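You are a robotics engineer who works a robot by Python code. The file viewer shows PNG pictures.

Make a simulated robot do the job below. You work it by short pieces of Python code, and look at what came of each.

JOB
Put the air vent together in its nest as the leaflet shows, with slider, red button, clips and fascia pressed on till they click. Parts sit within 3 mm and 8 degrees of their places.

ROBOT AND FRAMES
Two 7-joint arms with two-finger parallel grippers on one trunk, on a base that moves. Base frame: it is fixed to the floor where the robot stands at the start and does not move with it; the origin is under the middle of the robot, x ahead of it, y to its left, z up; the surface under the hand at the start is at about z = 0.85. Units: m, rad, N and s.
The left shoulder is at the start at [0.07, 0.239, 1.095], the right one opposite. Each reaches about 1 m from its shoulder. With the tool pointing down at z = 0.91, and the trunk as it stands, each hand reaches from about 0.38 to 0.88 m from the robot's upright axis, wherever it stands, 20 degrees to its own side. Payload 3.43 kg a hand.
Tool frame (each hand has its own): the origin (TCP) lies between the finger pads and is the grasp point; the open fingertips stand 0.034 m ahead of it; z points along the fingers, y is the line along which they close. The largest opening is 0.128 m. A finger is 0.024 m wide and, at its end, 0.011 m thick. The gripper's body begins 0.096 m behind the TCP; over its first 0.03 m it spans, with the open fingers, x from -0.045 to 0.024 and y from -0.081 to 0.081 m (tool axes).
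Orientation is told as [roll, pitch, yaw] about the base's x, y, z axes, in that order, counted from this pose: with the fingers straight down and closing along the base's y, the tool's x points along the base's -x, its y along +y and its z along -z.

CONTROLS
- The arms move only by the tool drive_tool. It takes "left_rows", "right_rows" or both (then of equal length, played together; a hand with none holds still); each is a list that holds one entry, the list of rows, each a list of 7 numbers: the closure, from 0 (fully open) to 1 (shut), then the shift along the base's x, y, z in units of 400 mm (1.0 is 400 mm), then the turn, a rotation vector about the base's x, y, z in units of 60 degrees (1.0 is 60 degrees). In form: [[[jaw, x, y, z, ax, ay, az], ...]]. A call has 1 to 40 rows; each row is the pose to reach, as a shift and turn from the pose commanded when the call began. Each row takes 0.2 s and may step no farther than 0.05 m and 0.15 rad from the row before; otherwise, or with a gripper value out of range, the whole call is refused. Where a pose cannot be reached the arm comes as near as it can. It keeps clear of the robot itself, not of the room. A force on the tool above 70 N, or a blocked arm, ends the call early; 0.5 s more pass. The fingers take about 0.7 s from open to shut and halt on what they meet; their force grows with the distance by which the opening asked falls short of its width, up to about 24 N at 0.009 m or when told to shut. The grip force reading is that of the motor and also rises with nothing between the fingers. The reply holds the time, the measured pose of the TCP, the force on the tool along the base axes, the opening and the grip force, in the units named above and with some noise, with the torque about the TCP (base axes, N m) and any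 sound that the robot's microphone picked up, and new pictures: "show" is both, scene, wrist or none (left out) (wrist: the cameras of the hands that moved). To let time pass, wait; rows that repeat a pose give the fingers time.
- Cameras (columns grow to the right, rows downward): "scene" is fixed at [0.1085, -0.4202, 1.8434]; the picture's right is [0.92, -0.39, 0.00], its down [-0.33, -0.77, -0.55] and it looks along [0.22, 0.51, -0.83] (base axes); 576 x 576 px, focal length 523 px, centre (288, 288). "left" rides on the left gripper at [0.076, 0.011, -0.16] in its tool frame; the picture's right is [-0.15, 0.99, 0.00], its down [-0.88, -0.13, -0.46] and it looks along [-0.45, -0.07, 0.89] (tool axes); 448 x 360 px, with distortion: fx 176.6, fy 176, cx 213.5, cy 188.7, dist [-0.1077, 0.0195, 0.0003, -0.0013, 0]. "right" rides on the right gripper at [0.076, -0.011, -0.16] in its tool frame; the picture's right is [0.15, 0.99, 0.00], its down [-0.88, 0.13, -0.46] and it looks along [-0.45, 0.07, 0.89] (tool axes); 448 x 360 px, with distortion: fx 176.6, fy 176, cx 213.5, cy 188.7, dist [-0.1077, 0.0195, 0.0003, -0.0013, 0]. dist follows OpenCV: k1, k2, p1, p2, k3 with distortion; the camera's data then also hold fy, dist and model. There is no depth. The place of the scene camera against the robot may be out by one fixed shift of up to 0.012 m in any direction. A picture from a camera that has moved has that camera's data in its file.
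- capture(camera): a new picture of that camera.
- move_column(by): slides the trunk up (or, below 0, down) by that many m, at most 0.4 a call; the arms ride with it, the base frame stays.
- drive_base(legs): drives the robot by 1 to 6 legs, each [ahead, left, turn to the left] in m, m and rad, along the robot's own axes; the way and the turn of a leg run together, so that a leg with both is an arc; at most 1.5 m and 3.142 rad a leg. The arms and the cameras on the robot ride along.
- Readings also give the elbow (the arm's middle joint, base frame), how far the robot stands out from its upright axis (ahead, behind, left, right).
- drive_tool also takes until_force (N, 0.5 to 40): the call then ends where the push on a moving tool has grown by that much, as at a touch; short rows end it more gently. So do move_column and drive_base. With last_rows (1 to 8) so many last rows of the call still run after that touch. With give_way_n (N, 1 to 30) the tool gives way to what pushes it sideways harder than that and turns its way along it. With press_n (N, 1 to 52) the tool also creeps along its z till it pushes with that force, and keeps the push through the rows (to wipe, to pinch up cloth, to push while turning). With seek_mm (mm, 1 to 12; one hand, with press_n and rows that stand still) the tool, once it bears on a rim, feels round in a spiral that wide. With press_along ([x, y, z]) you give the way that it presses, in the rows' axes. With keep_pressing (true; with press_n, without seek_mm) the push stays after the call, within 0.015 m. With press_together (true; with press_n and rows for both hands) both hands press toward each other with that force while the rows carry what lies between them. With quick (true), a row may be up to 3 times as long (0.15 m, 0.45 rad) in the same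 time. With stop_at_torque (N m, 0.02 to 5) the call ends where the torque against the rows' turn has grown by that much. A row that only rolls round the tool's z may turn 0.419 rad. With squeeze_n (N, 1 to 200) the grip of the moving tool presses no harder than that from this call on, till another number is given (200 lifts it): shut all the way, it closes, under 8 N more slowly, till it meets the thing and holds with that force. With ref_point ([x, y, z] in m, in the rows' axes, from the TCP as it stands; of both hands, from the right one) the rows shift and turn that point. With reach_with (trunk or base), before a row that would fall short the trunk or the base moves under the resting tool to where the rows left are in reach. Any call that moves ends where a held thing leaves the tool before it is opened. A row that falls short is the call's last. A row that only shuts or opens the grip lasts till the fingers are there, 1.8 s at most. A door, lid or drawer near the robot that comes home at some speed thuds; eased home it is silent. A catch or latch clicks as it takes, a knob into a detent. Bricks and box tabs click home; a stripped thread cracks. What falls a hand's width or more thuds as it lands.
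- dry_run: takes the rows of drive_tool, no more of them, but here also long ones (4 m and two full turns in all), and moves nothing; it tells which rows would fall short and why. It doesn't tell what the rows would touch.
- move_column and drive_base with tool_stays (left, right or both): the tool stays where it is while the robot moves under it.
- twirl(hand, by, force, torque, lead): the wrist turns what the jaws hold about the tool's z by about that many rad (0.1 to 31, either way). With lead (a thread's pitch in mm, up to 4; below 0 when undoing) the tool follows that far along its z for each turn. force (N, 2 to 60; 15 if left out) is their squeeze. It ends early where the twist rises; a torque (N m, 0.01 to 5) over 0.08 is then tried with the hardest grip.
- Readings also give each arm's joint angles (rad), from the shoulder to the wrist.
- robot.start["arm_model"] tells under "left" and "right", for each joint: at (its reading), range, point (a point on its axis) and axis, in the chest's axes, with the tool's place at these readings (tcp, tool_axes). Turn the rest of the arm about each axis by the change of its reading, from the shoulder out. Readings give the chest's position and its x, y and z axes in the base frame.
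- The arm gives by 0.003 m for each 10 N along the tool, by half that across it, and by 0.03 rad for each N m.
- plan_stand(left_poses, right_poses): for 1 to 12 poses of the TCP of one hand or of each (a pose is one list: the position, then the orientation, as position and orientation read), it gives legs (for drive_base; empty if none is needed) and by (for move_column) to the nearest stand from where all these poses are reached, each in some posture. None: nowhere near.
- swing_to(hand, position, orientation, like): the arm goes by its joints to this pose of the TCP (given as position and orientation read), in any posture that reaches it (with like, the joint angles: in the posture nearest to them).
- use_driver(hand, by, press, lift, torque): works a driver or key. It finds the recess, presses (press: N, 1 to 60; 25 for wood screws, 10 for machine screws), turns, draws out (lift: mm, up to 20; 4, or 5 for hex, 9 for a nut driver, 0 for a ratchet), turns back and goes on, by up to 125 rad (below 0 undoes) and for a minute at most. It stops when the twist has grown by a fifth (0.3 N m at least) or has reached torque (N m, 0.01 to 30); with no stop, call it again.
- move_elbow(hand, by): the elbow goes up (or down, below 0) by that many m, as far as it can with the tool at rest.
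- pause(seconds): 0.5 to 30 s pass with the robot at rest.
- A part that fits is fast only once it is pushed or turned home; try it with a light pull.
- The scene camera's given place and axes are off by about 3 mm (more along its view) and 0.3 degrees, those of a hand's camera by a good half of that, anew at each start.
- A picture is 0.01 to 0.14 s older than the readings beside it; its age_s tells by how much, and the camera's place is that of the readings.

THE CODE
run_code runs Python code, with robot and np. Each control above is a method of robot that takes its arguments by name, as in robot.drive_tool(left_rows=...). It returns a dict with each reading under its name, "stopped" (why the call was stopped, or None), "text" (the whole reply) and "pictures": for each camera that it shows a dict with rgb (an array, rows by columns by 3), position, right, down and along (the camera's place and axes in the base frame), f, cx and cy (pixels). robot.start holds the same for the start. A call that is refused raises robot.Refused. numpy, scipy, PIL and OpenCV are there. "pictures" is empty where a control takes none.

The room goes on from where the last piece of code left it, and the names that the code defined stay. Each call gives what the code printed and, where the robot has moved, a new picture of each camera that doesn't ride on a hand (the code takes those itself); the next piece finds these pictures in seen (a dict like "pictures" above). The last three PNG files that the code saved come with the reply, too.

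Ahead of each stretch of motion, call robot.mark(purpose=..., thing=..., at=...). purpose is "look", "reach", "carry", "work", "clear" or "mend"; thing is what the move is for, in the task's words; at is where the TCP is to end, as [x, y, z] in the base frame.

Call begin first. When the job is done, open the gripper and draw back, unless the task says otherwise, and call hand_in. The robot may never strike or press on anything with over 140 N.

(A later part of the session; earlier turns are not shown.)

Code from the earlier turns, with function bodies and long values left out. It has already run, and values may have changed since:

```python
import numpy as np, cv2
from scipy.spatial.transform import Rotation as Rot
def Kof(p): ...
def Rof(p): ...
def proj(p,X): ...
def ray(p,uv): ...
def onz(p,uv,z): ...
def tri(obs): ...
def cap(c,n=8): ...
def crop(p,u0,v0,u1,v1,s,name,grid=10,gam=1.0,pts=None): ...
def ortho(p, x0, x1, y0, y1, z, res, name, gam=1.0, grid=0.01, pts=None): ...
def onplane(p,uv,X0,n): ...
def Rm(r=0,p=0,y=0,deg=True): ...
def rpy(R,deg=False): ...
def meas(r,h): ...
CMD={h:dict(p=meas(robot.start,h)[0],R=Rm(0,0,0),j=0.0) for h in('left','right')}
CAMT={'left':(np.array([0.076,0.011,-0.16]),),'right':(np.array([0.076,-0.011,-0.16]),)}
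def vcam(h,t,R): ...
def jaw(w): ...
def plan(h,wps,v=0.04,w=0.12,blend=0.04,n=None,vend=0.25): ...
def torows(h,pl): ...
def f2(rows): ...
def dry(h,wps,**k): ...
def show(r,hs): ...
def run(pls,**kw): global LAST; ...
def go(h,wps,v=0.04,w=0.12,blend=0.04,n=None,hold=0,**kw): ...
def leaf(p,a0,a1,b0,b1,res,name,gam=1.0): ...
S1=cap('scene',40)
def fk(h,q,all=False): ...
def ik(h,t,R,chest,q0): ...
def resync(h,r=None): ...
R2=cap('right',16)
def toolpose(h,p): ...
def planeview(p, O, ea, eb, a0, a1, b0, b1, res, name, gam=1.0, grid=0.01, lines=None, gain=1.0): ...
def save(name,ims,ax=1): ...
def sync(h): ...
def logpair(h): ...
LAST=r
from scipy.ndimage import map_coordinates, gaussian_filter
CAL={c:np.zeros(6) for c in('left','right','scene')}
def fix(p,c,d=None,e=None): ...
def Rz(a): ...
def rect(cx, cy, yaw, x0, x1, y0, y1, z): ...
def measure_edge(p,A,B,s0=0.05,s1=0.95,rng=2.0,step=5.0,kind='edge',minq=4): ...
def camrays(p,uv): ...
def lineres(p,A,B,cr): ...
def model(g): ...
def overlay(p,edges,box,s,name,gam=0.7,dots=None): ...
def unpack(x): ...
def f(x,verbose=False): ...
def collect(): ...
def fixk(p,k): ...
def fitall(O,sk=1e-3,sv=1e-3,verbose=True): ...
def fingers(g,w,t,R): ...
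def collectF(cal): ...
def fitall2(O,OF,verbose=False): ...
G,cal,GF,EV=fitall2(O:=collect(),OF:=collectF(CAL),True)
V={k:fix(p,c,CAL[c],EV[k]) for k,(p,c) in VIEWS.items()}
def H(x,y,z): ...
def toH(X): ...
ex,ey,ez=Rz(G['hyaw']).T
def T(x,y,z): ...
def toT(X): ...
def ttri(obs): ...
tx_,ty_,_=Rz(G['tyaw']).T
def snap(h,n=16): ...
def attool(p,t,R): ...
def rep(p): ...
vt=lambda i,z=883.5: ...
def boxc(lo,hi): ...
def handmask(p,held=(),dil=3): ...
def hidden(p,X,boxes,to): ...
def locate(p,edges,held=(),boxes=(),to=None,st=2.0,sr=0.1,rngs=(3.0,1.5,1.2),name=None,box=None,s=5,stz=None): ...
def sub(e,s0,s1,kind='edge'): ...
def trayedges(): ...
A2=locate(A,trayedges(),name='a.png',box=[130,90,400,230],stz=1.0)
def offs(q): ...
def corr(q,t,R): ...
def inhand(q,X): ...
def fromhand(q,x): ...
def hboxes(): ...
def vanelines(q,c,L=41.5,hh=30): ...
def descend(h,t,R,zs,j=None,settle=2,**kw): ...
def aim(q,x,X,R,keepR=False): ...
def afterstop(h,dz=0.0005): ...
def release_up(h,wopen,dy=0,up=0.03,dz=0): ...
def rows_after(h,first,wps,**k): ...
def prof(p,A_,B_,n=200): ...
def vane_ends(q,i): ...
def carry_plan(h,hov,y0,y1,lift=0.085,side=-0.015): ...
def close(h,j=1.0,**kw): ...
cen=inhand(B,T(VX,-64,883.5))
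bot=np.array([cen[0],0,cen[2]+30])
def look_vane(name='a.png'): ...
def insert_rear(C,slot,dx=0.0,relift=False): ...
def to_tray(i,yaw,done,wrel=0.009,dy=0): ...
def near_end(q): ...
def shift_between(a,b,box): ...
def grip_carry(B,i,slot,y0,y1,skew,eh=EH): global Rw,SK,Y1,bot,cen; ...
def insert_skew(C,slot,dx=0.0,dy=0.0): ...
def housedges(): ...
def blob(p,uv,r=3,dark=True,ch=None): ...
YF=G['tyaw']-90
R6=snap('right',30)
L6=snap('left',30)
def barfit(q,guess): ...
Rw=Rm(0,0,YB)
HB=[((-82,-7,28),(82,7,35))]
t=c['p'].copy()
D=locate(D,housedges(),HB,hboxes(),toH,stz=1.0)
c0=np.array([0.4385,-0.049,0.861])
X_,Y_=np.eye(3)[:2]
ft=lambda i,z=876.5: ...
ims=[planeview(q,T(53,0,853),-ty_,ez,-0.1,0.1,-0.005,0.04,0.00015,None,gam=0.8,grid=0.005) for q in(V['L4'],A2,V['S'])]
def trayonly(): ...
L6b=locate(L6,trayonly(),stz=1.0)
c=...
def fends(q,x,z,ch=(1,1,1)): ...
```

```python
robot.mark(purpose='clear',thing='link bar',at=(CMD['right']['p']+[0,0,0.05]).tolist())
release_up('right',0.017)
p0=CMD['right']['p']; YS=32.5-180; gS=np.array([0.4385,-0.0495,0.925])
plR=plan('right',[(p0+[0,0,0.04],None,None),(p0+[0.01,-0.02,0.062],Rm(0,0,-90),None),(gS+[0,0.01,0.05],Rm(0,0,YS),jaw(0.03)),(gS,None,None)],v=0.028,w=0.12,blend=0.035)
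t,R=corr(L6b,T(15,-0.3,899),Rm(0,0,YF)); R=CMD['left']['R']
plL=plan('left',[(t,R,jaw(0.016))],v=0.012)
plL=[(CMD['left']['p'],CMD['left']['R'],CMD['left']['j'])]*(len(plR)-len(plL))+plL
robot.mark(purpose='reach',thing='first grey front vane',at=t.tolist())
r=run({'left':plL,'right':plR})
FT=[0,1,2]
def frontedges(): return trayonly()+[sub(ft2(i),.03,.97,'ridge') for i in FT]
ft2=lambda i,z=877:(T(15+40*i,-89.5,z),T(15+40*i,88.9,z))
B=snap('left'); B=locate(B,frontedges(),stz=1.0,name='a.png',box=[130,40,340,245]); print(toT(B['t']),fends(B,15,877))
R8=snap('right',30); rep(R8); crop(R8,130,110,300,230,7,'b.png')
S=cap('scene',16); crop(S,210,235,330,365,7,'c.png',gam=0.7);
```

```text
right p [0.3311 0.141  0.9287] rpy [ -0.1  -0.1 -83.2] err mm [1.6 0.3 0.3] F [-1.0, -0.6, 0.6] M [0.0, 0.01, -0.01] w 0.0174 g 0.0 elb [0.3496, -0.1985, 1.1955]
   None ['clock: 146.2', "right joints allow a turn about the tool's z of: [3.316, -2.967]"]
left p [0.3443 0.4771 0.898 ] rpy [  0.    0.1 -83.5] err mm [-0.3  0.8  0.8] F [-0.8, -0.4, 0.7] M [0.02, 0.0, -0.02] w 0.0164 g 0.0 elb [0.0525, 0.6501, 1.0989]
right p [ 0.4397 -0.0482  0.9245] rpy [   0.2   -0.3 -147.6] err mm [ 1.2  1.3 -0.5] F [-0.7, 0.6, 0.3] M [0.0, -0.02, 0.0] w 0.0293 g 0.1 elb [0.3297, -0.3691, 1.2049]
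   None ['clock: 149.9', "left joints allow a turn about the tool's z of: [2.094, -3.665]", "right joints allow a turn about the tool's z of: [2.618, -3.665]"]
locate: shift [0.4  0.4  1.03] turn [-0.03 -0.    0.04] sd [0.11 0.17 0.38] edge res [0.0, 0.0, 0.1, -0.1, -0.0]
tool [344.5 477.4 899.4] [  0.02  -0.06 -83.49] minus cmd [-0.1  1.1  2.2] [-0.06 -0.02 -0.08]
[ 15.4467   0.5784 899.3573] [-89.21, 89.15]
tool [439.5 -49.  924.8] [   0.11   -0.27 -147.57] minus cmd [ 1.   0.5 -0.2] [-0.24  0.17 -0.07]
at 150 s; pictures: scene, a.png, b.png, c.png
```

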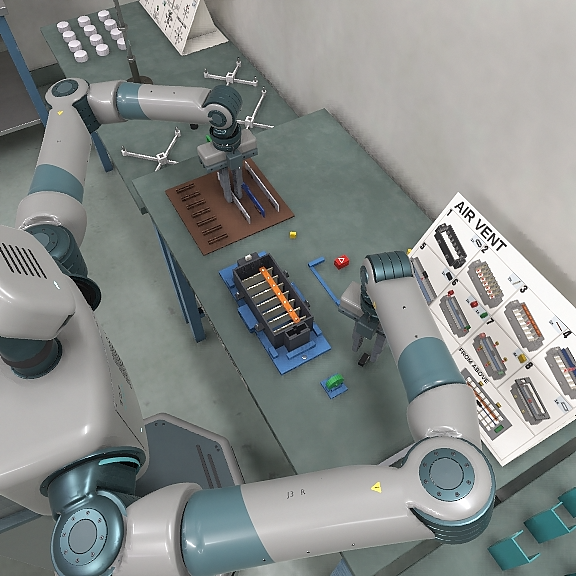

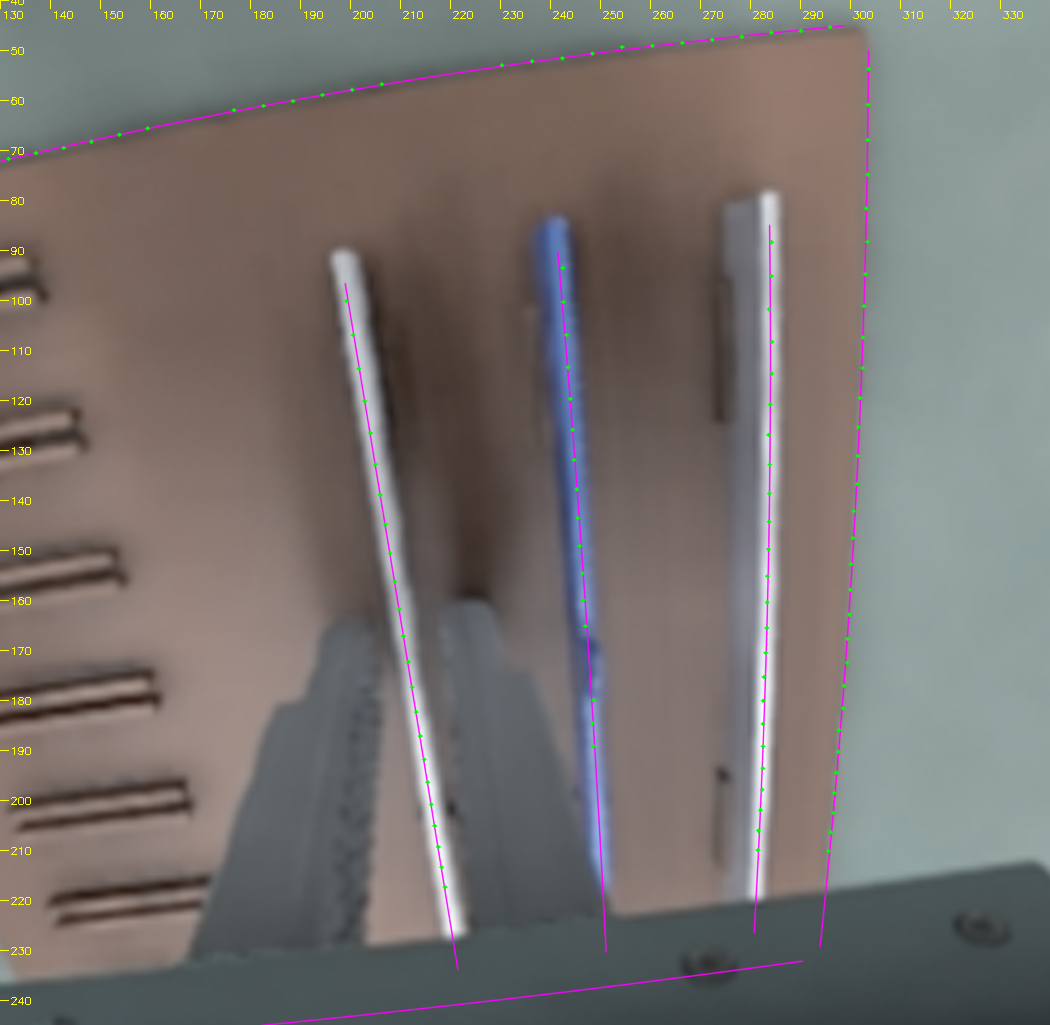

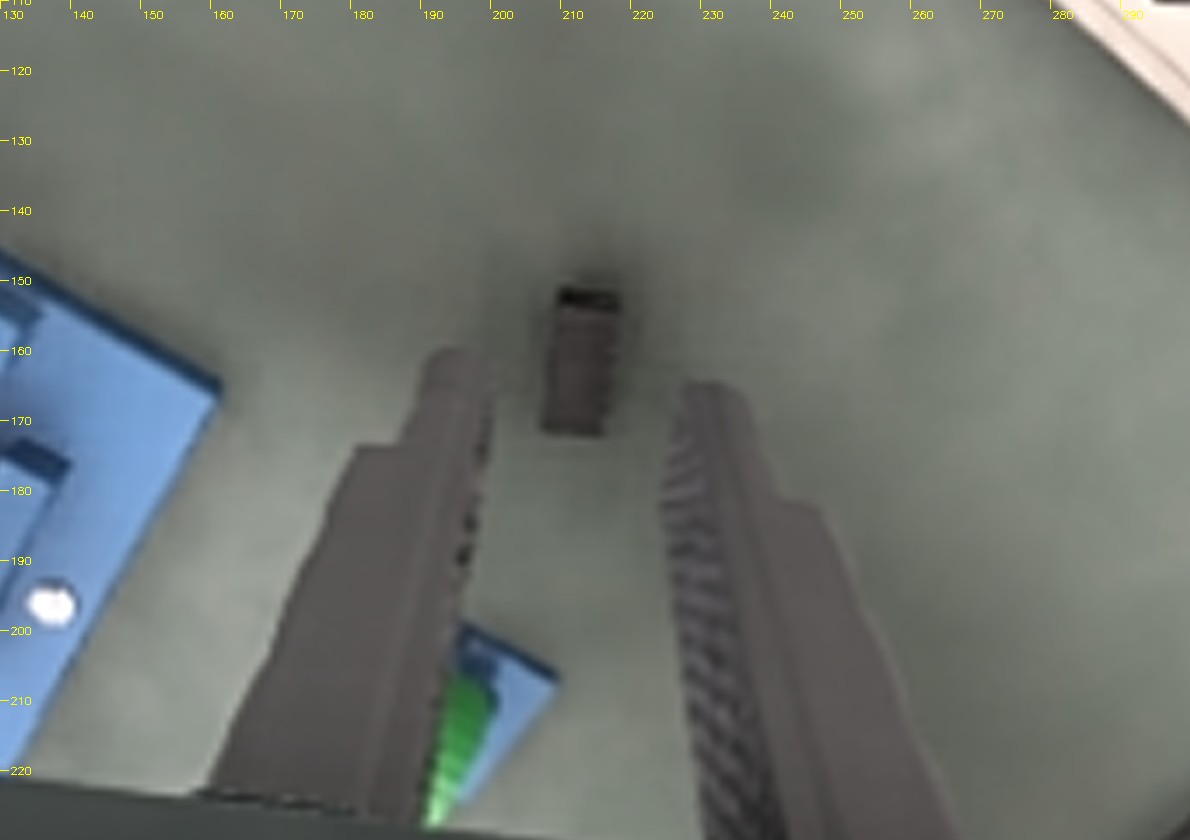

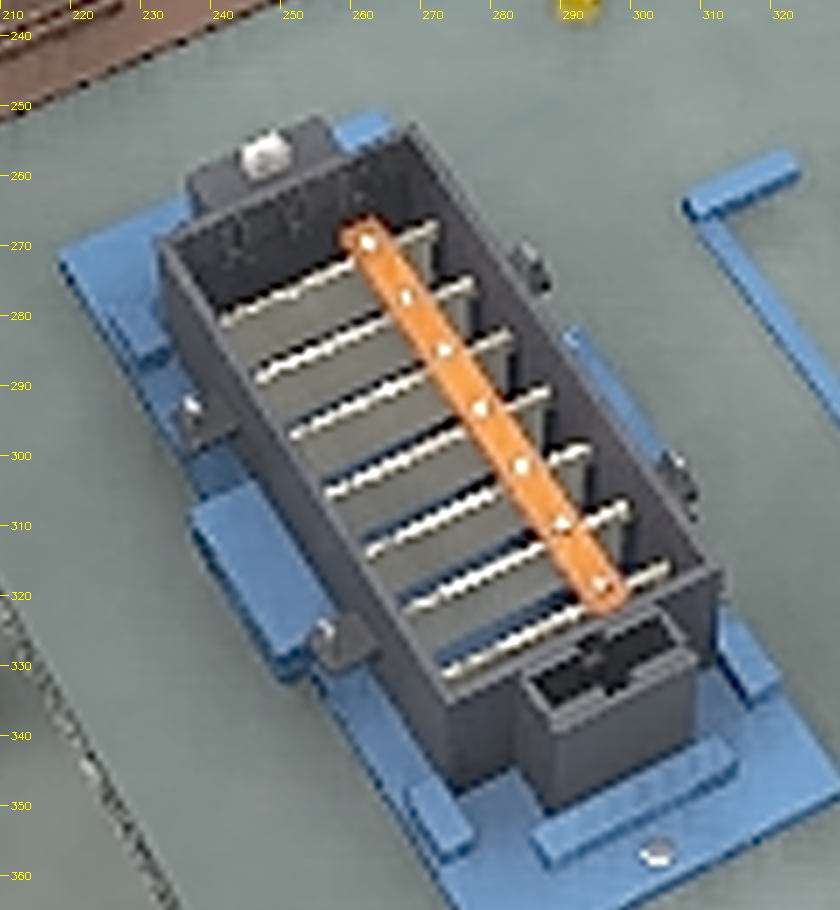

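```python
HF=[((-90,-2.5,20),(90,2.5,47))]
def flines(q):
    P=fromhand(q,[[cen[0]-89.2,0,cen[2]],[cen[0]+89.2,0,cen[2]],[cen[0]+89.2,0,cen[2]+24],[cen[0]-89.2,0,cen[2]+24]]); return P
def look_front(name='a.png'):
    C=snap('left'); C=locate(C,housedges(),HF,hboxes(),toH,stz=1.0); print(toH(flines(C)).round(1))
    xs=np.linspace(cen[0]+84,cen[0]+94,200); pr=prof(C,fromhand(C,[xs[0],0,cen[2]]),fromhand(C,[xs[-1],0,cen[2]]))
    g=np.linalg.norm(gaussian_filter(pr,(8,0),order=(1,0)),axis=1); print('near end off',round(float(xs[40+np.argmax(g[40:-40])]-cen[0]-89.2),2))
    uv=measure_edge(C,fromhand(C,[85,0,cen[2]]),fromhand(C,[20,0,cen[2]]),kind='ridge',rng=2); 
    if len(uv): print('ridge y in hand',np.array([inhand(C,onplane(C,u,fromhand(C,[0,0,cen[2]]),C['R'][:,2]))[1] for u in uv]).round(1))
    a=overlay(C,[e[:2] for e in housedges()],np.array([130,40,300,245]),4.5,None,dots=C['dots'])
    b=crop(C,175,65,225,120,11,None,gam=0.7,pts=flines(C)); save(name,[a,b],1)
    return C
def front_carry(B,i,slot,eh):
    global cen,bot,Rw
    ch=(1,1,1) if i!=1 else (-1,0,2)
    yc=fends(B,15+40*i,877,ch)[1]-89.2
    cen=inhand(B,T(15+40*i,yc,877)); bot=np.array([cen[0],0,cen[2]+24]); Rw=Rm(0,0,G['hyaw']-90); print('cen',cen)
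    c=CMD['left']; p=c['p']+(B['R'][:,1]*cen[1]/1000 if abs(cen[1])>0.7 else 0)
    run({'left':[(p,c['R'],c['j']+0.03),(p,c['R'],1.0),(p,c['R'],1.0)] if abs(cen[1])>0.7 else [(p,c['R'],1.0)]*2}); FT.remove(i)
    robot.mark(purpose='carry',thing=['first grey','blue','second grey'][i]+' front vane',at=H(slot,0,946).tolist())
    hov=H(slot,0,922)-Rw@bot/1000-eh; p0=CMD['left']['p']
    go('left',[(p0+[0,0,0.03],None,None),(p0+[0,-0.012,0.098],None,None),(hov+[0,0.008,0.03],Rw,None),(hov+[0,0,0.018],None,None),(hov,None,None)],v=0.032,blend=0.03)
    return look_front()
C=front_carry(B,0,-22,np.array([1.0,0,1.3])/1000)
```

```text
cen [-0.6056 -0.4528 22.3578]
left p [0.344  0.4775 0.8978] rpy [ -0.1   0.1 -83.5] err mm [-0.6  1.2  0.6] F [0.3, -1.0, 0.7] M [0.04, 0.0, 0.03] w 0.0019 g 23.7 elb [0.0522, 0.65, 1.0976]
   None ['clock: 150.7', "left joints allow a turn about the tool's z of: [2.094, -3.665]"]
left p [0.2864 0.1374 0.9682] rpy [ -0.1   0.1 -83.5] err mm [-3.6 -0.8  1.1] F [0.5, -0.1, 0.7] M [-0.03, -0.01, 0.01] w 0.0019 g 24.0 elb [0.289, 0.4699, 1.1546]
   None ['clock: 154.8', "left joints allow a turn about the tool's z of: [3.316, -2.793]"]
locate: shift [-1.77 -0.28 -1.32] turn [-0.02  0.01  0.  ] sd [0.15 0.2  0.41] edge res [-0.1, 0.1, -0.1, 0.1, -0.1]
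tool [287.5 137.5 967.7] [ -0.07  -0.05 -83.47] minus cmd [-2.5 -0.6  0.7] [-0.06  0.06 -0.11]
[[-25.7 -89.4 945.5]
 [-25.4  89.  945.3]
 [-25.4  88.9 921.3]
 [-25.7 -89.5 921.5]]
near end off -0.12
ridge y in hand [-0.6 -0.4 -0.4 -0.5 -0.3 -0.4 -0.2 -0.3 -0.3 -0.3 -0.2]
at 155 s; pictures: scene, a.png
```

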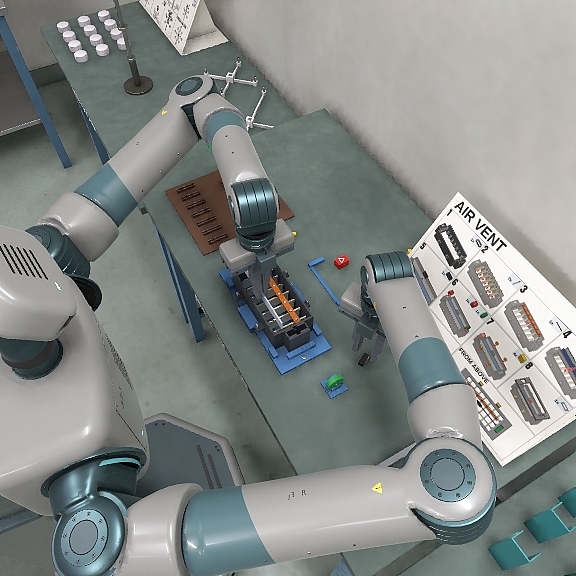

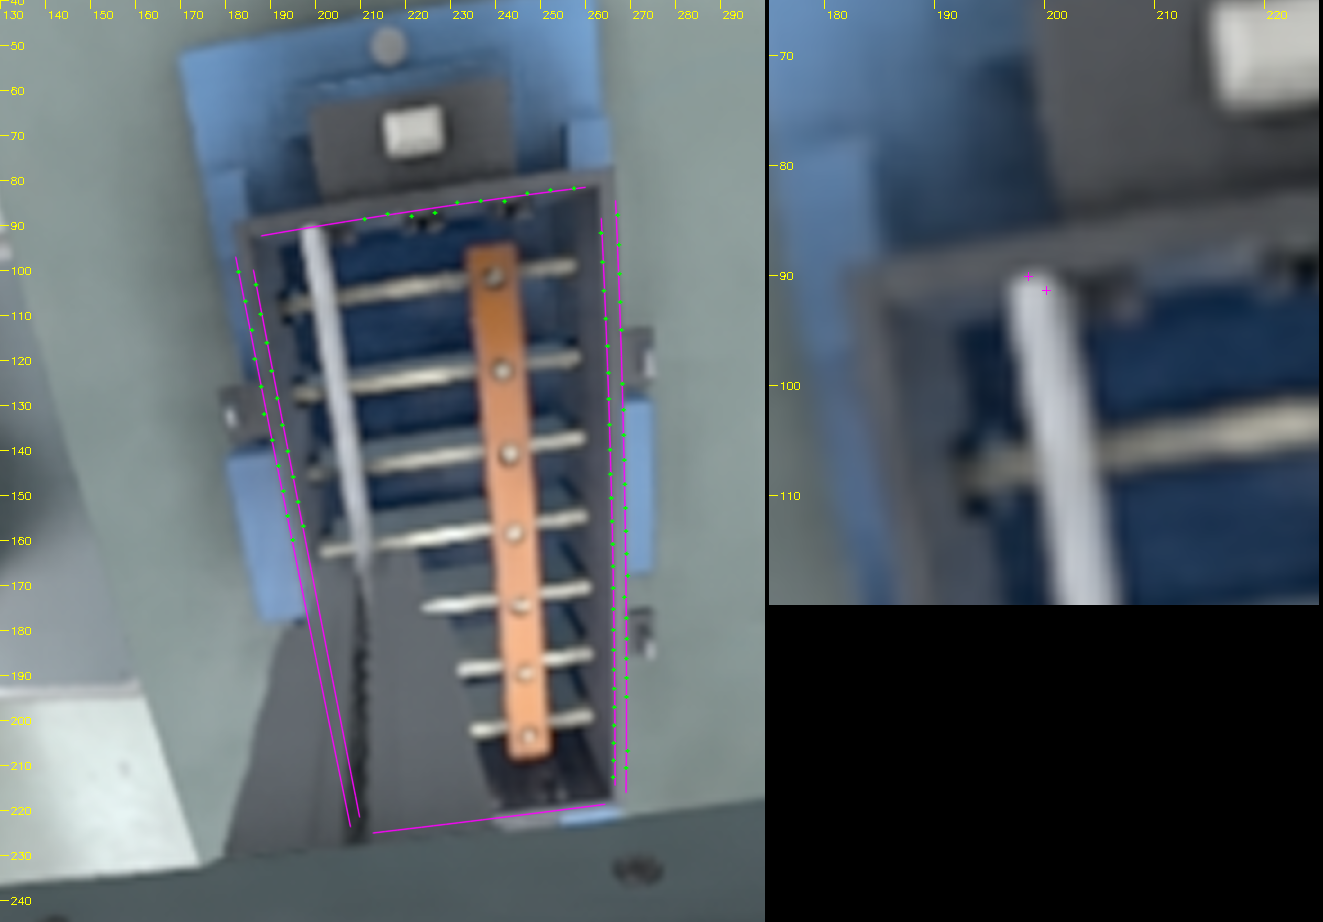

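```python
C=look_front(); print(LAST['text'])
```

```text
locate: shift [-1.77 -0.26 -1.34] turn [-0.02  0.01 -0.  ] sd [0.15 0.2  0.41] edge res [-0.1, 0.1, -0.1, 0.1, -0.1]
tool [287.5 137.6 967.7] [ -0.07  -0.05 -83.47] minus cmd [-2.5 -0.6  0.7] [-0.06  0.06 -0.12]
[[-25.7 -89.4 945.4]
 [-25.4  89.  945.3]
 [-25.4  89.  921.3]
 [-25.7 -89.4 921.4]]
near end off -0.12
ridge y in hand [-0.6 -0.4 -0.4 -0.5 -0.3 -0.4 -0.2 -0.3 -0.3 -0.3 -0.2]
clock: 154.8
left_position: [0.2864, 0.1374, 0.9682]
left_orientation: [-0.001, 0.001, -1.458]
left_wrist_force: [0.5, -0.1, 0.7]
left_moment: [-0.03, -0.01, 0.01]
left_width: 0.0019
left_grip_force: 24.0
left_joint angles: [1.712, 0.648, -1.382, 2.306, 1.838, -1.695, 0.229]
left_elbow: [0.289, 0.4699, 1.1546]
right_position: [0.4398, -0.0486, 0.9247]
right_orientation: [0.001, -0.003, -2.576]
right_wrist_force: [-0.2, -1.0, -0.2]
right_moment: [0.03, 0.01, -0.04]
right_width: 0.0293
right_grip_force: 0.2
right_joint angles: [1.847, 0.379, -1.775, 1.768, -1.34, 1.426, 0.78]
right_elbow: [0.3252, -0.3651, 1.2033]
left joints allow a turn about the tool's z of: [3.316, -2.793]
trunk travel left (down, up): [-0.58, 0.36]
robot x, y, heading: [-0.1375, -0.0016, -0.001]
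stands out: [0.659, 0.299, 0.547, 0.437]
chest position: [-0.1319, 0.0014, 1.0986]
chest axes: [[1.0, 0.0, -0.0043], [0.0, 1.0, -0.0005], [0.0043, 0.0005, 1.0]]
at 155 s; pictures: a.png
```

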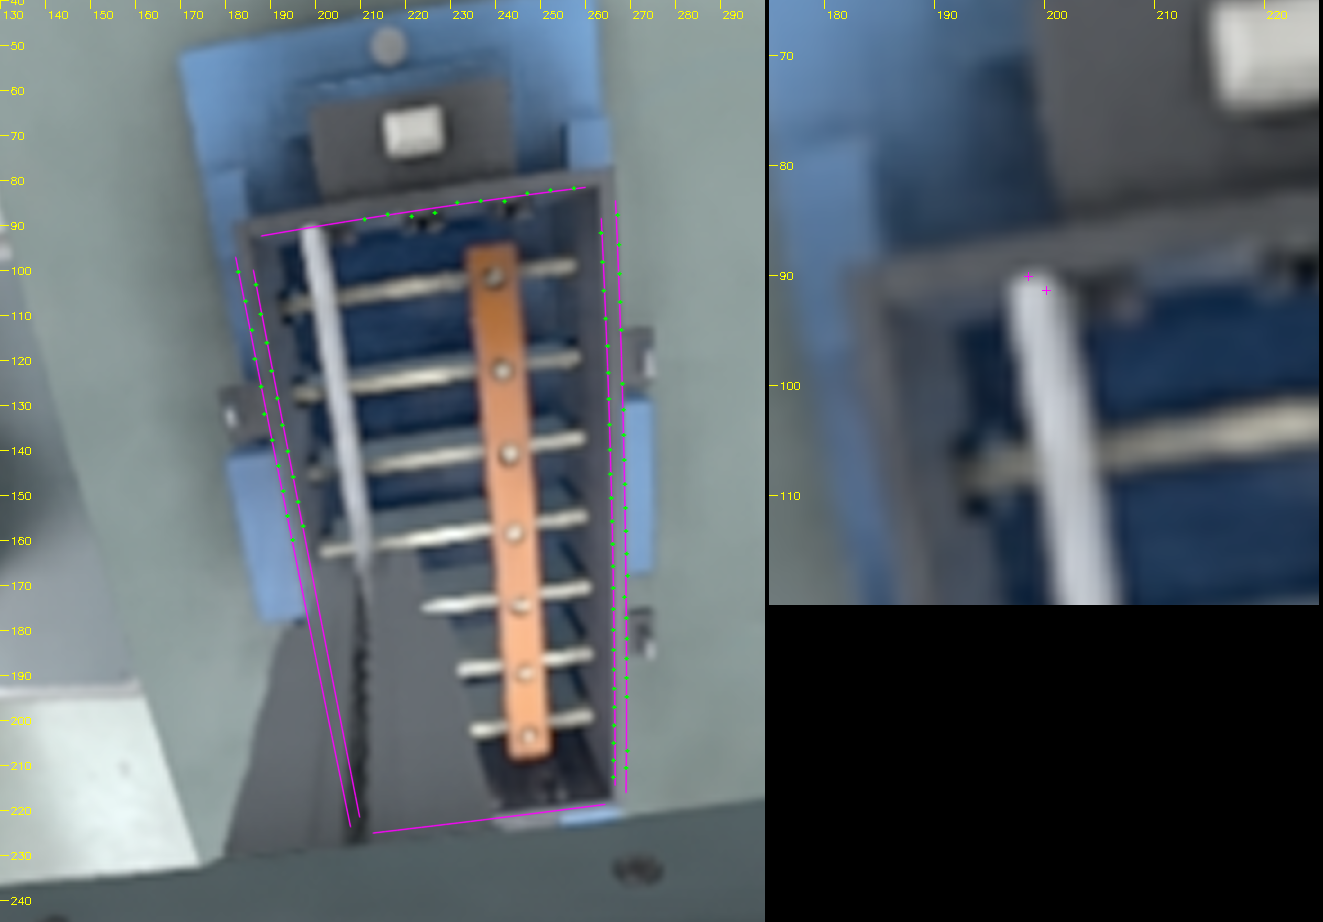

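```python
bot[1]=-0.2
t,R=aim(C,bot,H(-22,0,919.3),Rw,keepR=True)
r=go('left',[(t,R,None)],n=3)
C=look_front()
```

```text
left p [0.2929 0.1395 0.9664] rpy [ -0.1   0.1 -83.5] err mm [-0.8  0.6  1.4] F [-0.1, 0.5, -0.9] M [0.0, -0.02, -0.03] w 0.0019 g 24.1 elb [0.2865, 0.475, 1.154]
   None ['clock: 155.8', "left joints allow a turn about the tool's z of: [3.142, -2.793]"]
locate: shift [-0.47 -0.94 -0.16] turn [-0.03  0.    0.15] sd [0.14 0.19 0.39] edge res [-0.1, 0.0, -0.0, 0.1, -0.0]
tool [292.5 138.6 965.9] [ -0.08  -0.04 -83.44] minus cmd [-1.3 -0.3  0.9] [-0.05  0.07 -0.08]
[[-20.7 -89.  943.6]
 [-20.4  89.4 943.5]
 [-20.4  89.4 919.5]
 [-20.7 -89.  919.6]]
near end off -0.12
ridge y in hand [-0.6 -0.5 -0.5 -0.5 -0.3 -0.4 -0.2 -0.3 -0.3 -0.3 -0.2]
at 156 s; pictures: scene, a.png
```

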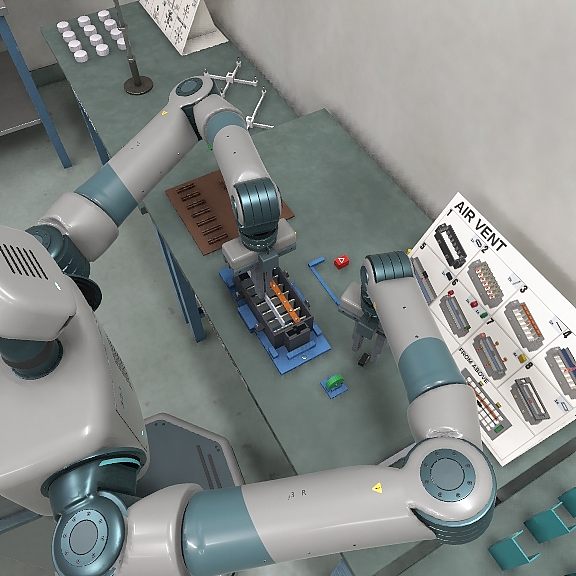

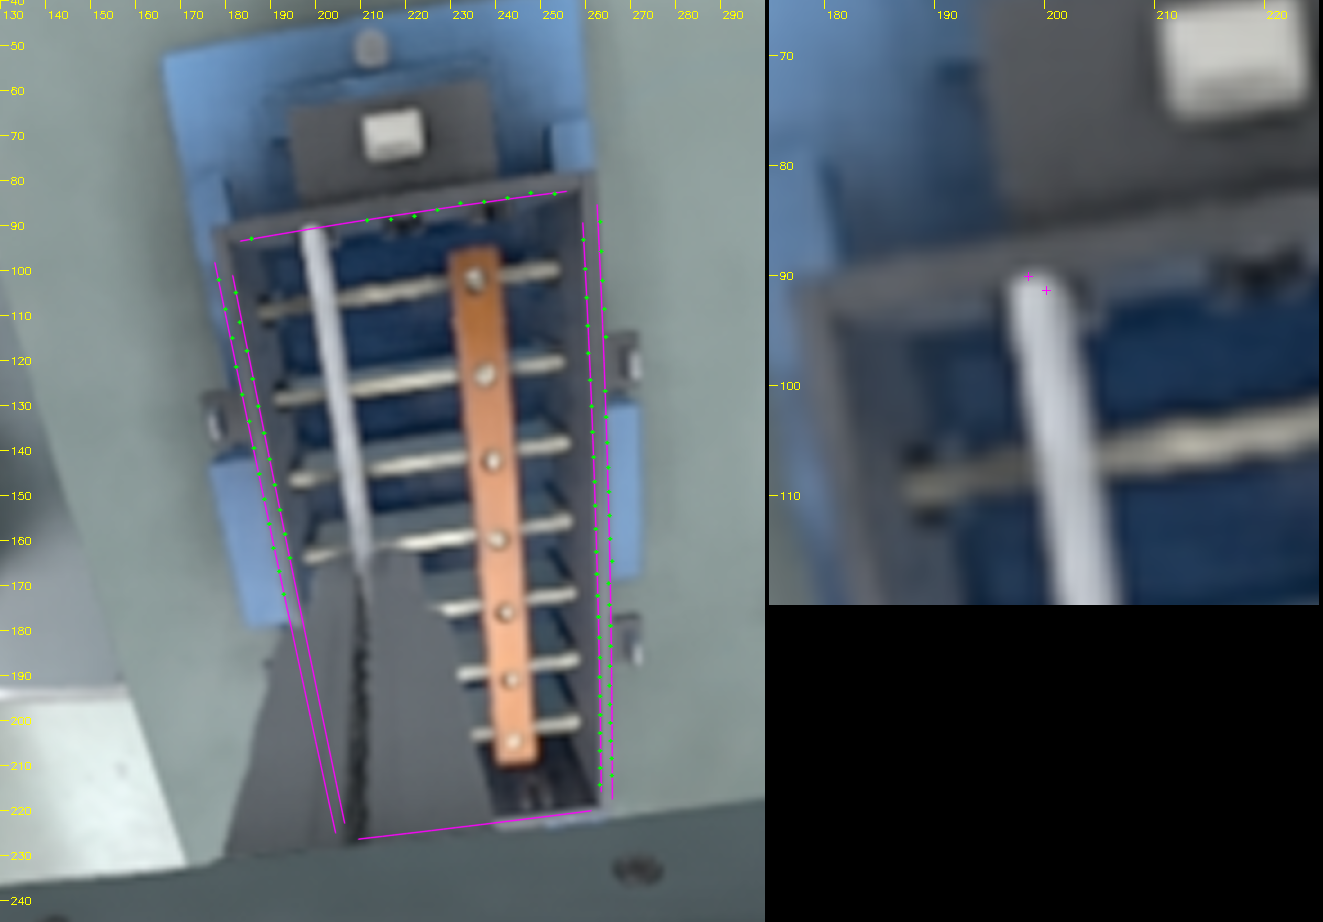

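```python
def insert_front(C,slot,dx=0,dy=0,relift=False):
    t,R=aim(C,bot,H(slot+dx,dy,897),Rw,keepR=True); z0=toH(fromhand(C,bot))[2]
    zs=np.array([921,919.5,918,916.5,915,913.3,911.5,909,906.5,904,902.5,901.2,900,899,898,897]); zs=zs[zs<z0-0.3]
    if relift: zs=np.r_[z0+1.5,z0+1.5,zs]
    descend('left',t,R,t[2]+(zs-897)/1000,settle=2 if relift else 1,until_force=4.5); afterstop('left')
    return look_front()
D=insert_front(C,-22)
```

```text
left p [0.2908 0.1377 0.9613] rpy [  0.2  -0.3 -83.5] err mm [-1.7 -0.8 18.9] F [-0.2, 0.1, 0.9] M [-0.08, 0.01, 0.01] w 0.0019 g 23.5 elb [0.2878, 0.4715, 1.1505]
   stopped in row 6 (left hand): the force on the tool changed by as much as was asked; the commanded pose now lies on the row's line, as far along as the tool got ['clock: 157.5', "left joints allow a turn about the tool's z of: [3.142, -2.793]", "stopped in row 6 (left hand): the force on the tool changed by as much as was asked; the commanded pose now lies on the row's line, as far along as the tool got"]
locate: shift [ 0.31 -0.67 -0.21] turn [-0.02  0.    0.11] sd [0.14 0.17 0.36] edge res [-0.0, 0.1, -0.2, 0.0, -0.1]
tool [291.7 137.3 961.4] [  0.15  -0.44 -83.36] minus cmd [-0.9 -1.3  0.6] [-0.42 -0.2   0.  ]
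[[-21.4 -90.3 939.7]
 [-21.4  88.1 938.3]
 [-21.3  87.9 914.3]
 [-21.3 -90.5 915.7]]
near end off -0.07
ridge y in hand [-0.6 -0.5 -0.5 -0.5 -0.2 -0.4 -0.2 -0.4 -0.3 -0.3 -0.2]
at 158 s; pictures: scene, a.png
```

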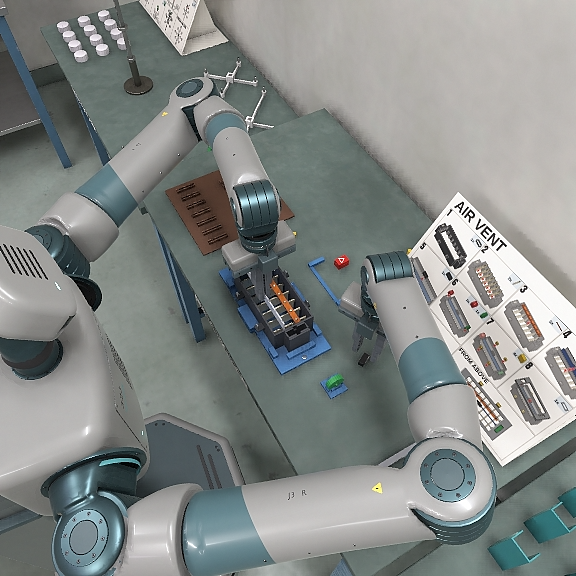

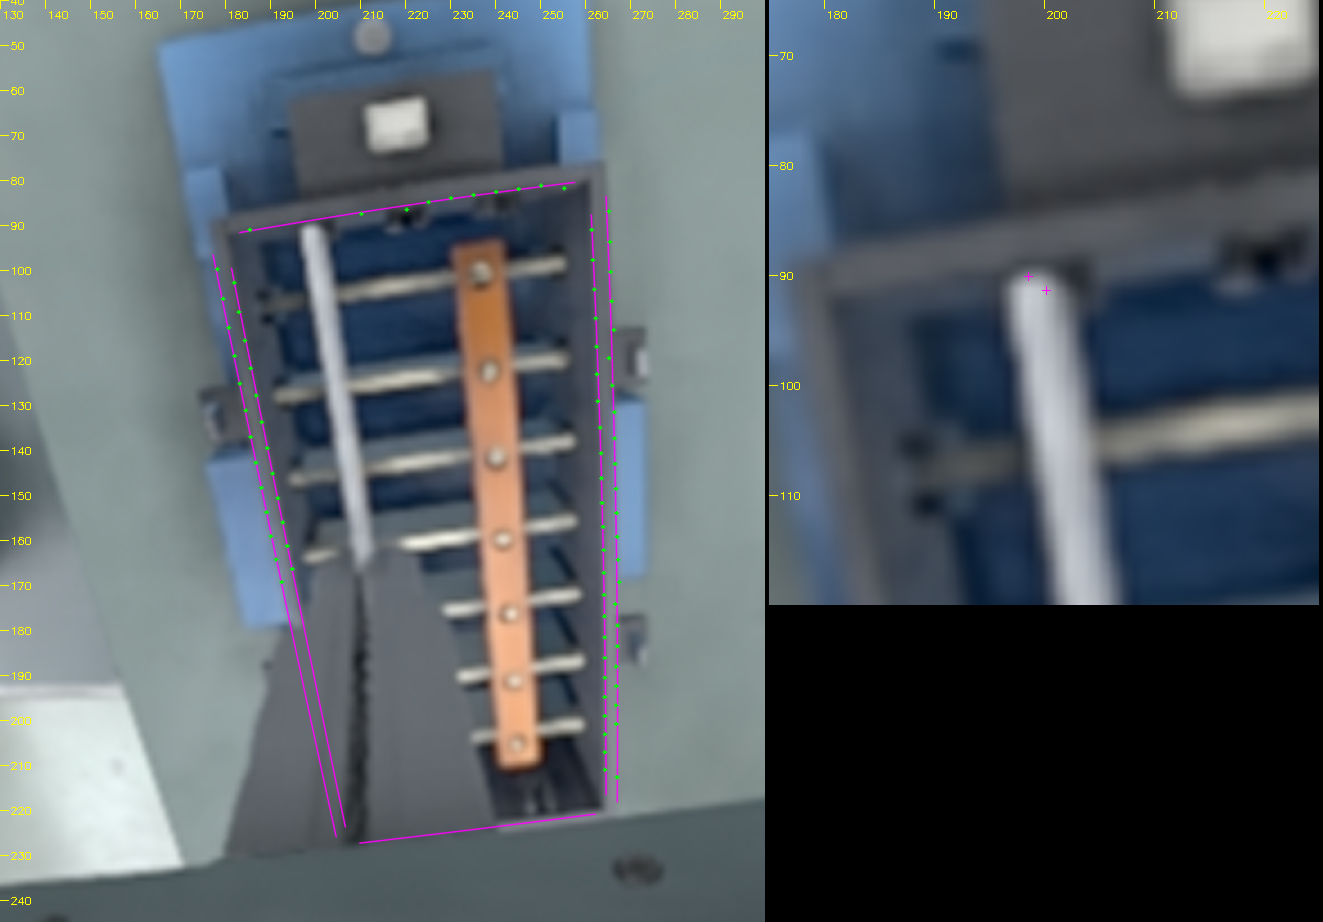

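```python
D=insert_front(D,-22,dy=0.2,relift=True)
```

```text
left p [0.2911 0.1405 0.9626] rpy [ -0.1   0.4 -83.4] err mm [-0.8  0.5 19.8] F [0.2, 0.1, 0.6] M [0.04, 0.04, -0.03] w 0.0019 g 23.5 elb [0.288, 0.469, 1.15]
   stopped in row 5 (left hand): the force on the tool changed by as much as was asked; the commanded pose now lies on the row's line, as far along as the tool got ['clock: 158.9', "left joints allow a turn about the tool's z of: [3.142, -2.793]", "stopped in row 5 (left hand): the force on the tool changed by as much as was asked; the commanded pose now lies on the row's line, as far along as the tool got"]
locate: shift [-0.14 -0.47 -0.78] turn [-0.01  0.    0.06] sd [0.14 0.17 0.38] edge res [-0.1, 0.1, 0.1, 0.1, -0.2]
tool [291.2 140.1 962.2] [ -0.11   0.31 -83.39] minus cmd [-0.7  0.1  0.1] [ 0.3   0.14 -0.03]
[[-21.7 -87.2 939.4]
 [-21.6  91.2 940.4]
 [-21.6  91.3 916.4]
 [-21.7 -87.1 915.4]]
near end off -0.07
ridge y in hand [-0.5 -0.4 -0.4 -0.5 -0.3 -0.4 -0.1 -0.2 -0.2 -0.2 -0.3]
at 159 s; pictures: scene, a.png
```

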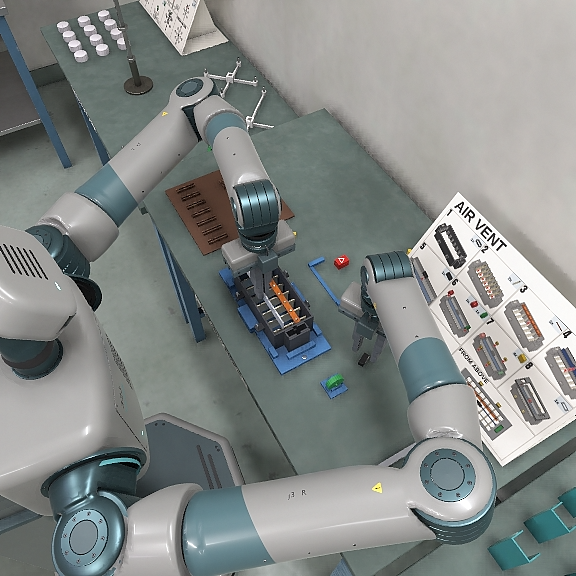

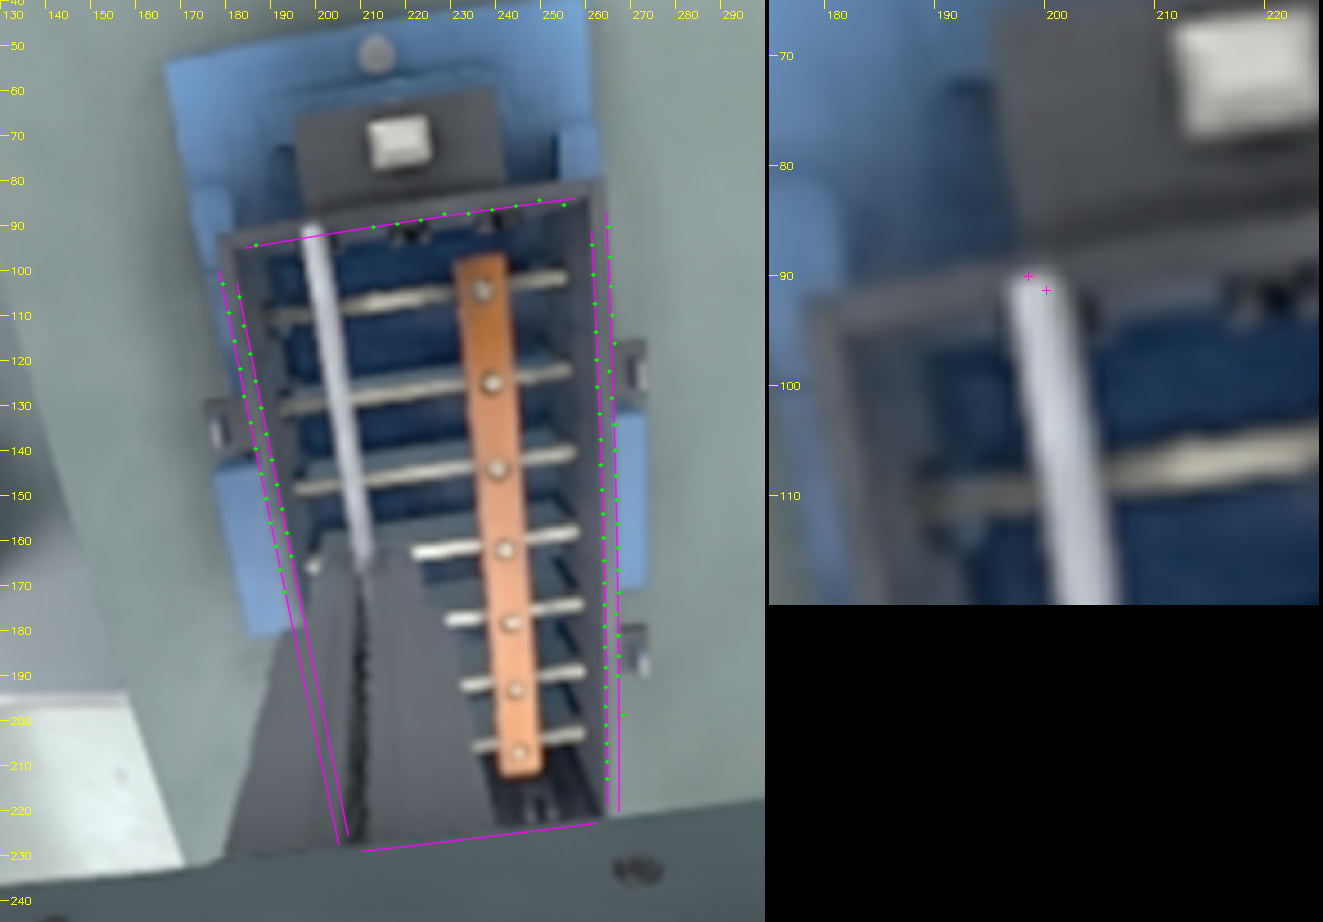

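```python
def tipR(th): return Rot.from_rotvec(-ex*np.radians(th)).as_matrix()@Rw    # left (+y) end lower
def tip_in(slot,e,seq,uf=7):
    P=np.array([cen[0]+89.2,bot[1],cen[2]+24]); pl=[]
    for y,z,th in seq:
        R=tipR(th); pl.append((H(slot,y,z)-R@P/1000-e,R,1.0))
    run({'left':pl},until_force=uf); afterstop('left'); return look_front()
SEQ=[(87.7,917,2.5),(87.7,915,2.5),(87.9,913.3,2.5),(89,912.8,2.5),(90.1,912.6,2.3),(90.2,912.5,1.7),(90.2,912.3,1.1),(90.1,912,0.5),(89.7,911,0),(89.3,909,0),(89.2,906.5,0),(89.2,904,0),(89.2,902.5,0),(89.2,901.2,0),(89.2,900,0),(89.2,899,0),(89.2,898,0),(89.2,897,0)]
print(toH(fromhand(dict(t=H(0,0,950),R=tipR(2.5)),[89,0,46])))
robot.mark(purpose='mend',thing='first grey front vane',at=H(-22,0,946).tolist())
D=tip_in(-22,np.array([-1.0,-0.4,0.7])/1000,[(89.8,919,0.3),(88.3,919.3,1.5),(87.7,919,2.5)]+SEQ)
```

```text
[  0.      86.9088 900.1617]
left p [0.2917 0.1389 0.9454] rpy [  0.1   0.2 -83.4] err mm [-0.5  0.3  2.7] F [0.5, 0.0, 0.3] M [-0.03, 0.02, 0.0] w 0.0019 g 23.7 elb [0.2912, 0.473, 1.1393]
   stopped in row 21 (left hand): the force on the tool changed by as much as was asked; the commanded pose now lies on the row's line, as far along as the tool got ['clock: 163.9', "left joints allow a turn about the tool's z of: [3.142, -2.793]", "stopped in row 21 (left hand): the force on the tool changed by as much as was asked; the commanded pose now lies on the row's line, as far along as the tool got"]
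locate: shift [-0.34 -0.63 -0.4 ] turn [0.01 0.   0.02] sd [0.11 0.15 0.31] edge res [-0.1, 0.0, -0.1, 0.1, 0.1]
tool [291.2 138.2 945.3] [  0.12   0.14 -83.36] minus cmd [-1.  -0.4  0.4] [ 0.15 -0.1  -0.01]
[[-21.8 -89.1 922.7]
 [-21.7  89.3 923.2]
 [-21.7  89.3 899.2]
 [-21.7 -89.1 898.7]]
near end off -0.12
ridge y in hand [-0.5 -0.4 -0.4 -0.5 -0.3 -0.4 -0.1 -0.2 -0.2 -0.4 -0.3]
at 164 s; pictures: scene, a.png
```

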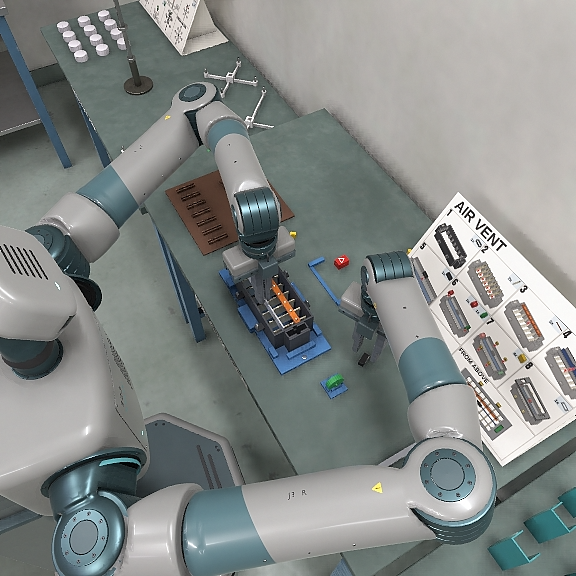

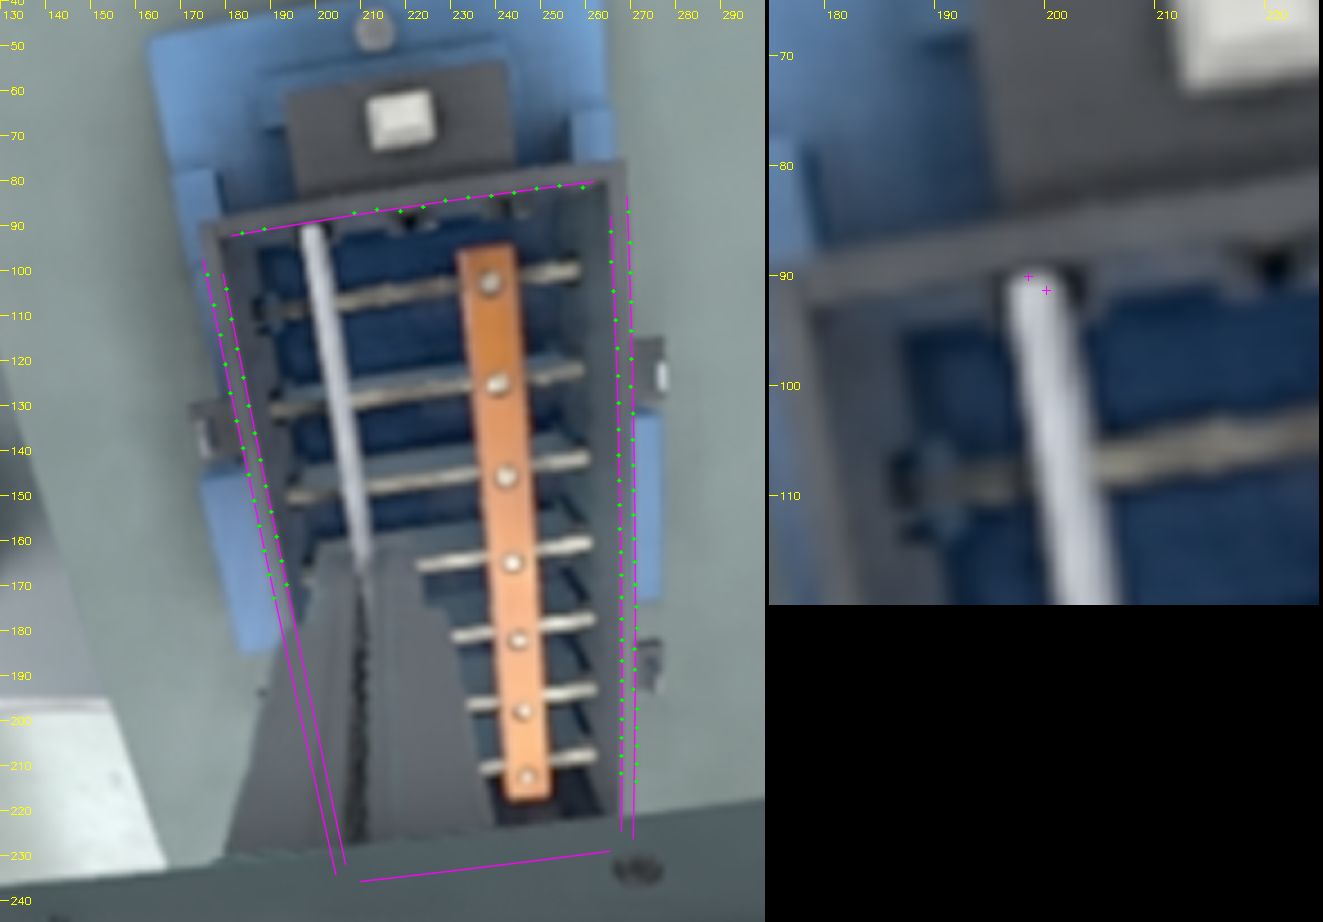

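```python
ETF=np.array([-0.1,1.0,1.8])/1000
def to_front(i,done):
    robot.mark(purpose='clear',thing=done,at=(CMD['left']['p']+[0,0,0.04]).tolist())
    release_up('left',0.009)
    p0=CMD['left']['p']; g=T(15+40*i,0,899)-ETF
    robot.mark(purpose='reach',thing=['first grey','blue','second grey'][i]+' front vane',at=g.tolist())
    go('left',[(p0+[0,0,0.025],None,None),(p0+[0,0.012,0.042],None,None),(g+[0,-0.03,0.075],Rm(0,0,YF),jaw(0.016)),(g+[0,0,0.04],None,None),(g,None,None)],v=0.034,blend=0.03)
    B=snap('left'); B=locate(B,frontedges(),stz=1.0,name='b.png',box=[130,40,340,245]); print('in tray',toT(B['t']))
    return B
def front_carry(B,i,slot,eh):
    global cen,bot,Rw
    ch=(1,1,1) if i!=1 else (-1,0,2)
    yc=fends(B,15+40*i,877,ch)[1]-89.2
    cen=inhand(B,T(15+40*i,yc,877)); bot=np.array([cen[0],-0.2,cen[2]+24]); Rw=Rm(0,0,G['hyaw']-90); print('cen',cen)
    c=CMD['left']; p=c['p']+(B['R'][:,1]*cen[1]/1000 if abs(cen[1])>0.7 else 0)
    run({'left':[(p,c['R'],c['j']+0.03),(p,c['R'],1.0),(p,c['R'],1.0)] if abs(cen[1])>0.7 else [(p,c['R'],1.0)]*2}); FT.remove(i)
    robot.mark(purpose='carry',thing=['first grey','blue','second grey'][i]+' front vane',at=H(slot,0,946).tolist())
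    R=tipR(2.5); hov=H(slot,87.7,921.5)-R@np.array([cen[0]+89.2,bot[1],cen[2]+24])/1000-eh; p0=CMD['left']['p']
    go('left',[(p0+[0,0,0.03],None,None),(p0+[0,-0.012,0.1],None,None),(hov+[0,0.008,0.03],R,None),(hov+[0,0,0.018],None,None),(hov,None,None)],v=0.032,blend=0.03)
    return look_front()
B=to_front(1,'first grey front vane')
assert abs(toT(B['t'])[0]-55)<3
C=front_carry(B,1,0,np.array([-0.8,-0.4,0.7])/1000)
```

```text
left p [0.2921 0.1384 0.9456] rpy [  0.1   0.2 -83.4] err mm [-0.1 -0.2  0.7] F [-0.6, 0.0, -0.3] M [-0.03, 0.02, 0.05] w 0.0098 g 0.2 elb [0.2912, 0.473, 1.1393]
   None ['clock: 164.9', "left joints allow a turn about the tool's z of: [3.142, -2.793]"]
left p [0.3805 0.4801 0.8986] rpy [ -0.1   0.2 -83.5] err mm [-3.5 -0.2  1.4] F [-0.5, -0.3, -0.3] M [0.01, 0.0, -0.05] w 0.0162 g 0.0 elb [0.0847, 0.641, 1.0967]
   None ['clock: 168.4', "left joints allow a turn about the tool's z of: [2.094, -3.84]"]
locate: shift [1.49 0.08 0.32] turn [ 0.01 -0.02  0.  ] sd [0.11 0.2  0.53] edge res [0.0, -0.0, 0.0, -0.0]
tool [382.7 480.3 898.6] [ -0.07   0.19 -83.53] minus cmd [-1.3 -0.1  1.4] [ 0.18  0.1  -0.12]
in tray [ 53.7234  -0.9231 898.5892]
cen [ 0.8047  1.3028 21.5903]
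left p [0.3828 0.4819 0.8971] rpy [ -0.1   0.2 -83.5] err mm [-2.5  1.4 -0.1] F [0.8, -0.5, 0.3] M [0.06, 0.02, -0.02] w 0.0024 g 23.8 elb [0.0865, 0.6413, 1.0942]
   None ['clock: 169.1', "left joints allow a turn about the tool's z of: [2.094, -3.84]"]
left p [0.3138 0.1399 0.9714] rpy [  0.   -2.6 -83.3] err mm [-0.2 -0.4  1.1] F [-0.2, -1.0, 0.5] M [-0.01, -0.02, 0.01] w 0.0024 g 24.0 elb [0.282, 0.4833, 1.1498]
   None ['clock: 173.0', "left joints allow a turn about the tool's z of: [3.142, -2.967]"]
locate: shift [-0.61  0.64  0.25] turn [-0.01 -0.    0.13] sd [0.14 0.23 0.37] edge res [0.1, 0.1, 0.1, -0.0, -0.0]
tool [313.1 140.2 971.5] [  0.01  -2.66 -83.14] minus cmd [-0.9 -0.1  1.2] [-0.16 -0.03  0.22]
[[  0.5 -89.2 954. ]
 [ -0.2  89.  945.7]
 [ -0.2  87.8 921.7]
 [  0.5 -90.4 930. ]]
near end off -0.23
ridge y in hand [-0.7 -0.6 -0.5 -0.6 -0.7 -0.7 -0.4 -0.3  1.8  1.9  1.9]
at 173 s; pictures: scene, b.png, a.png
```

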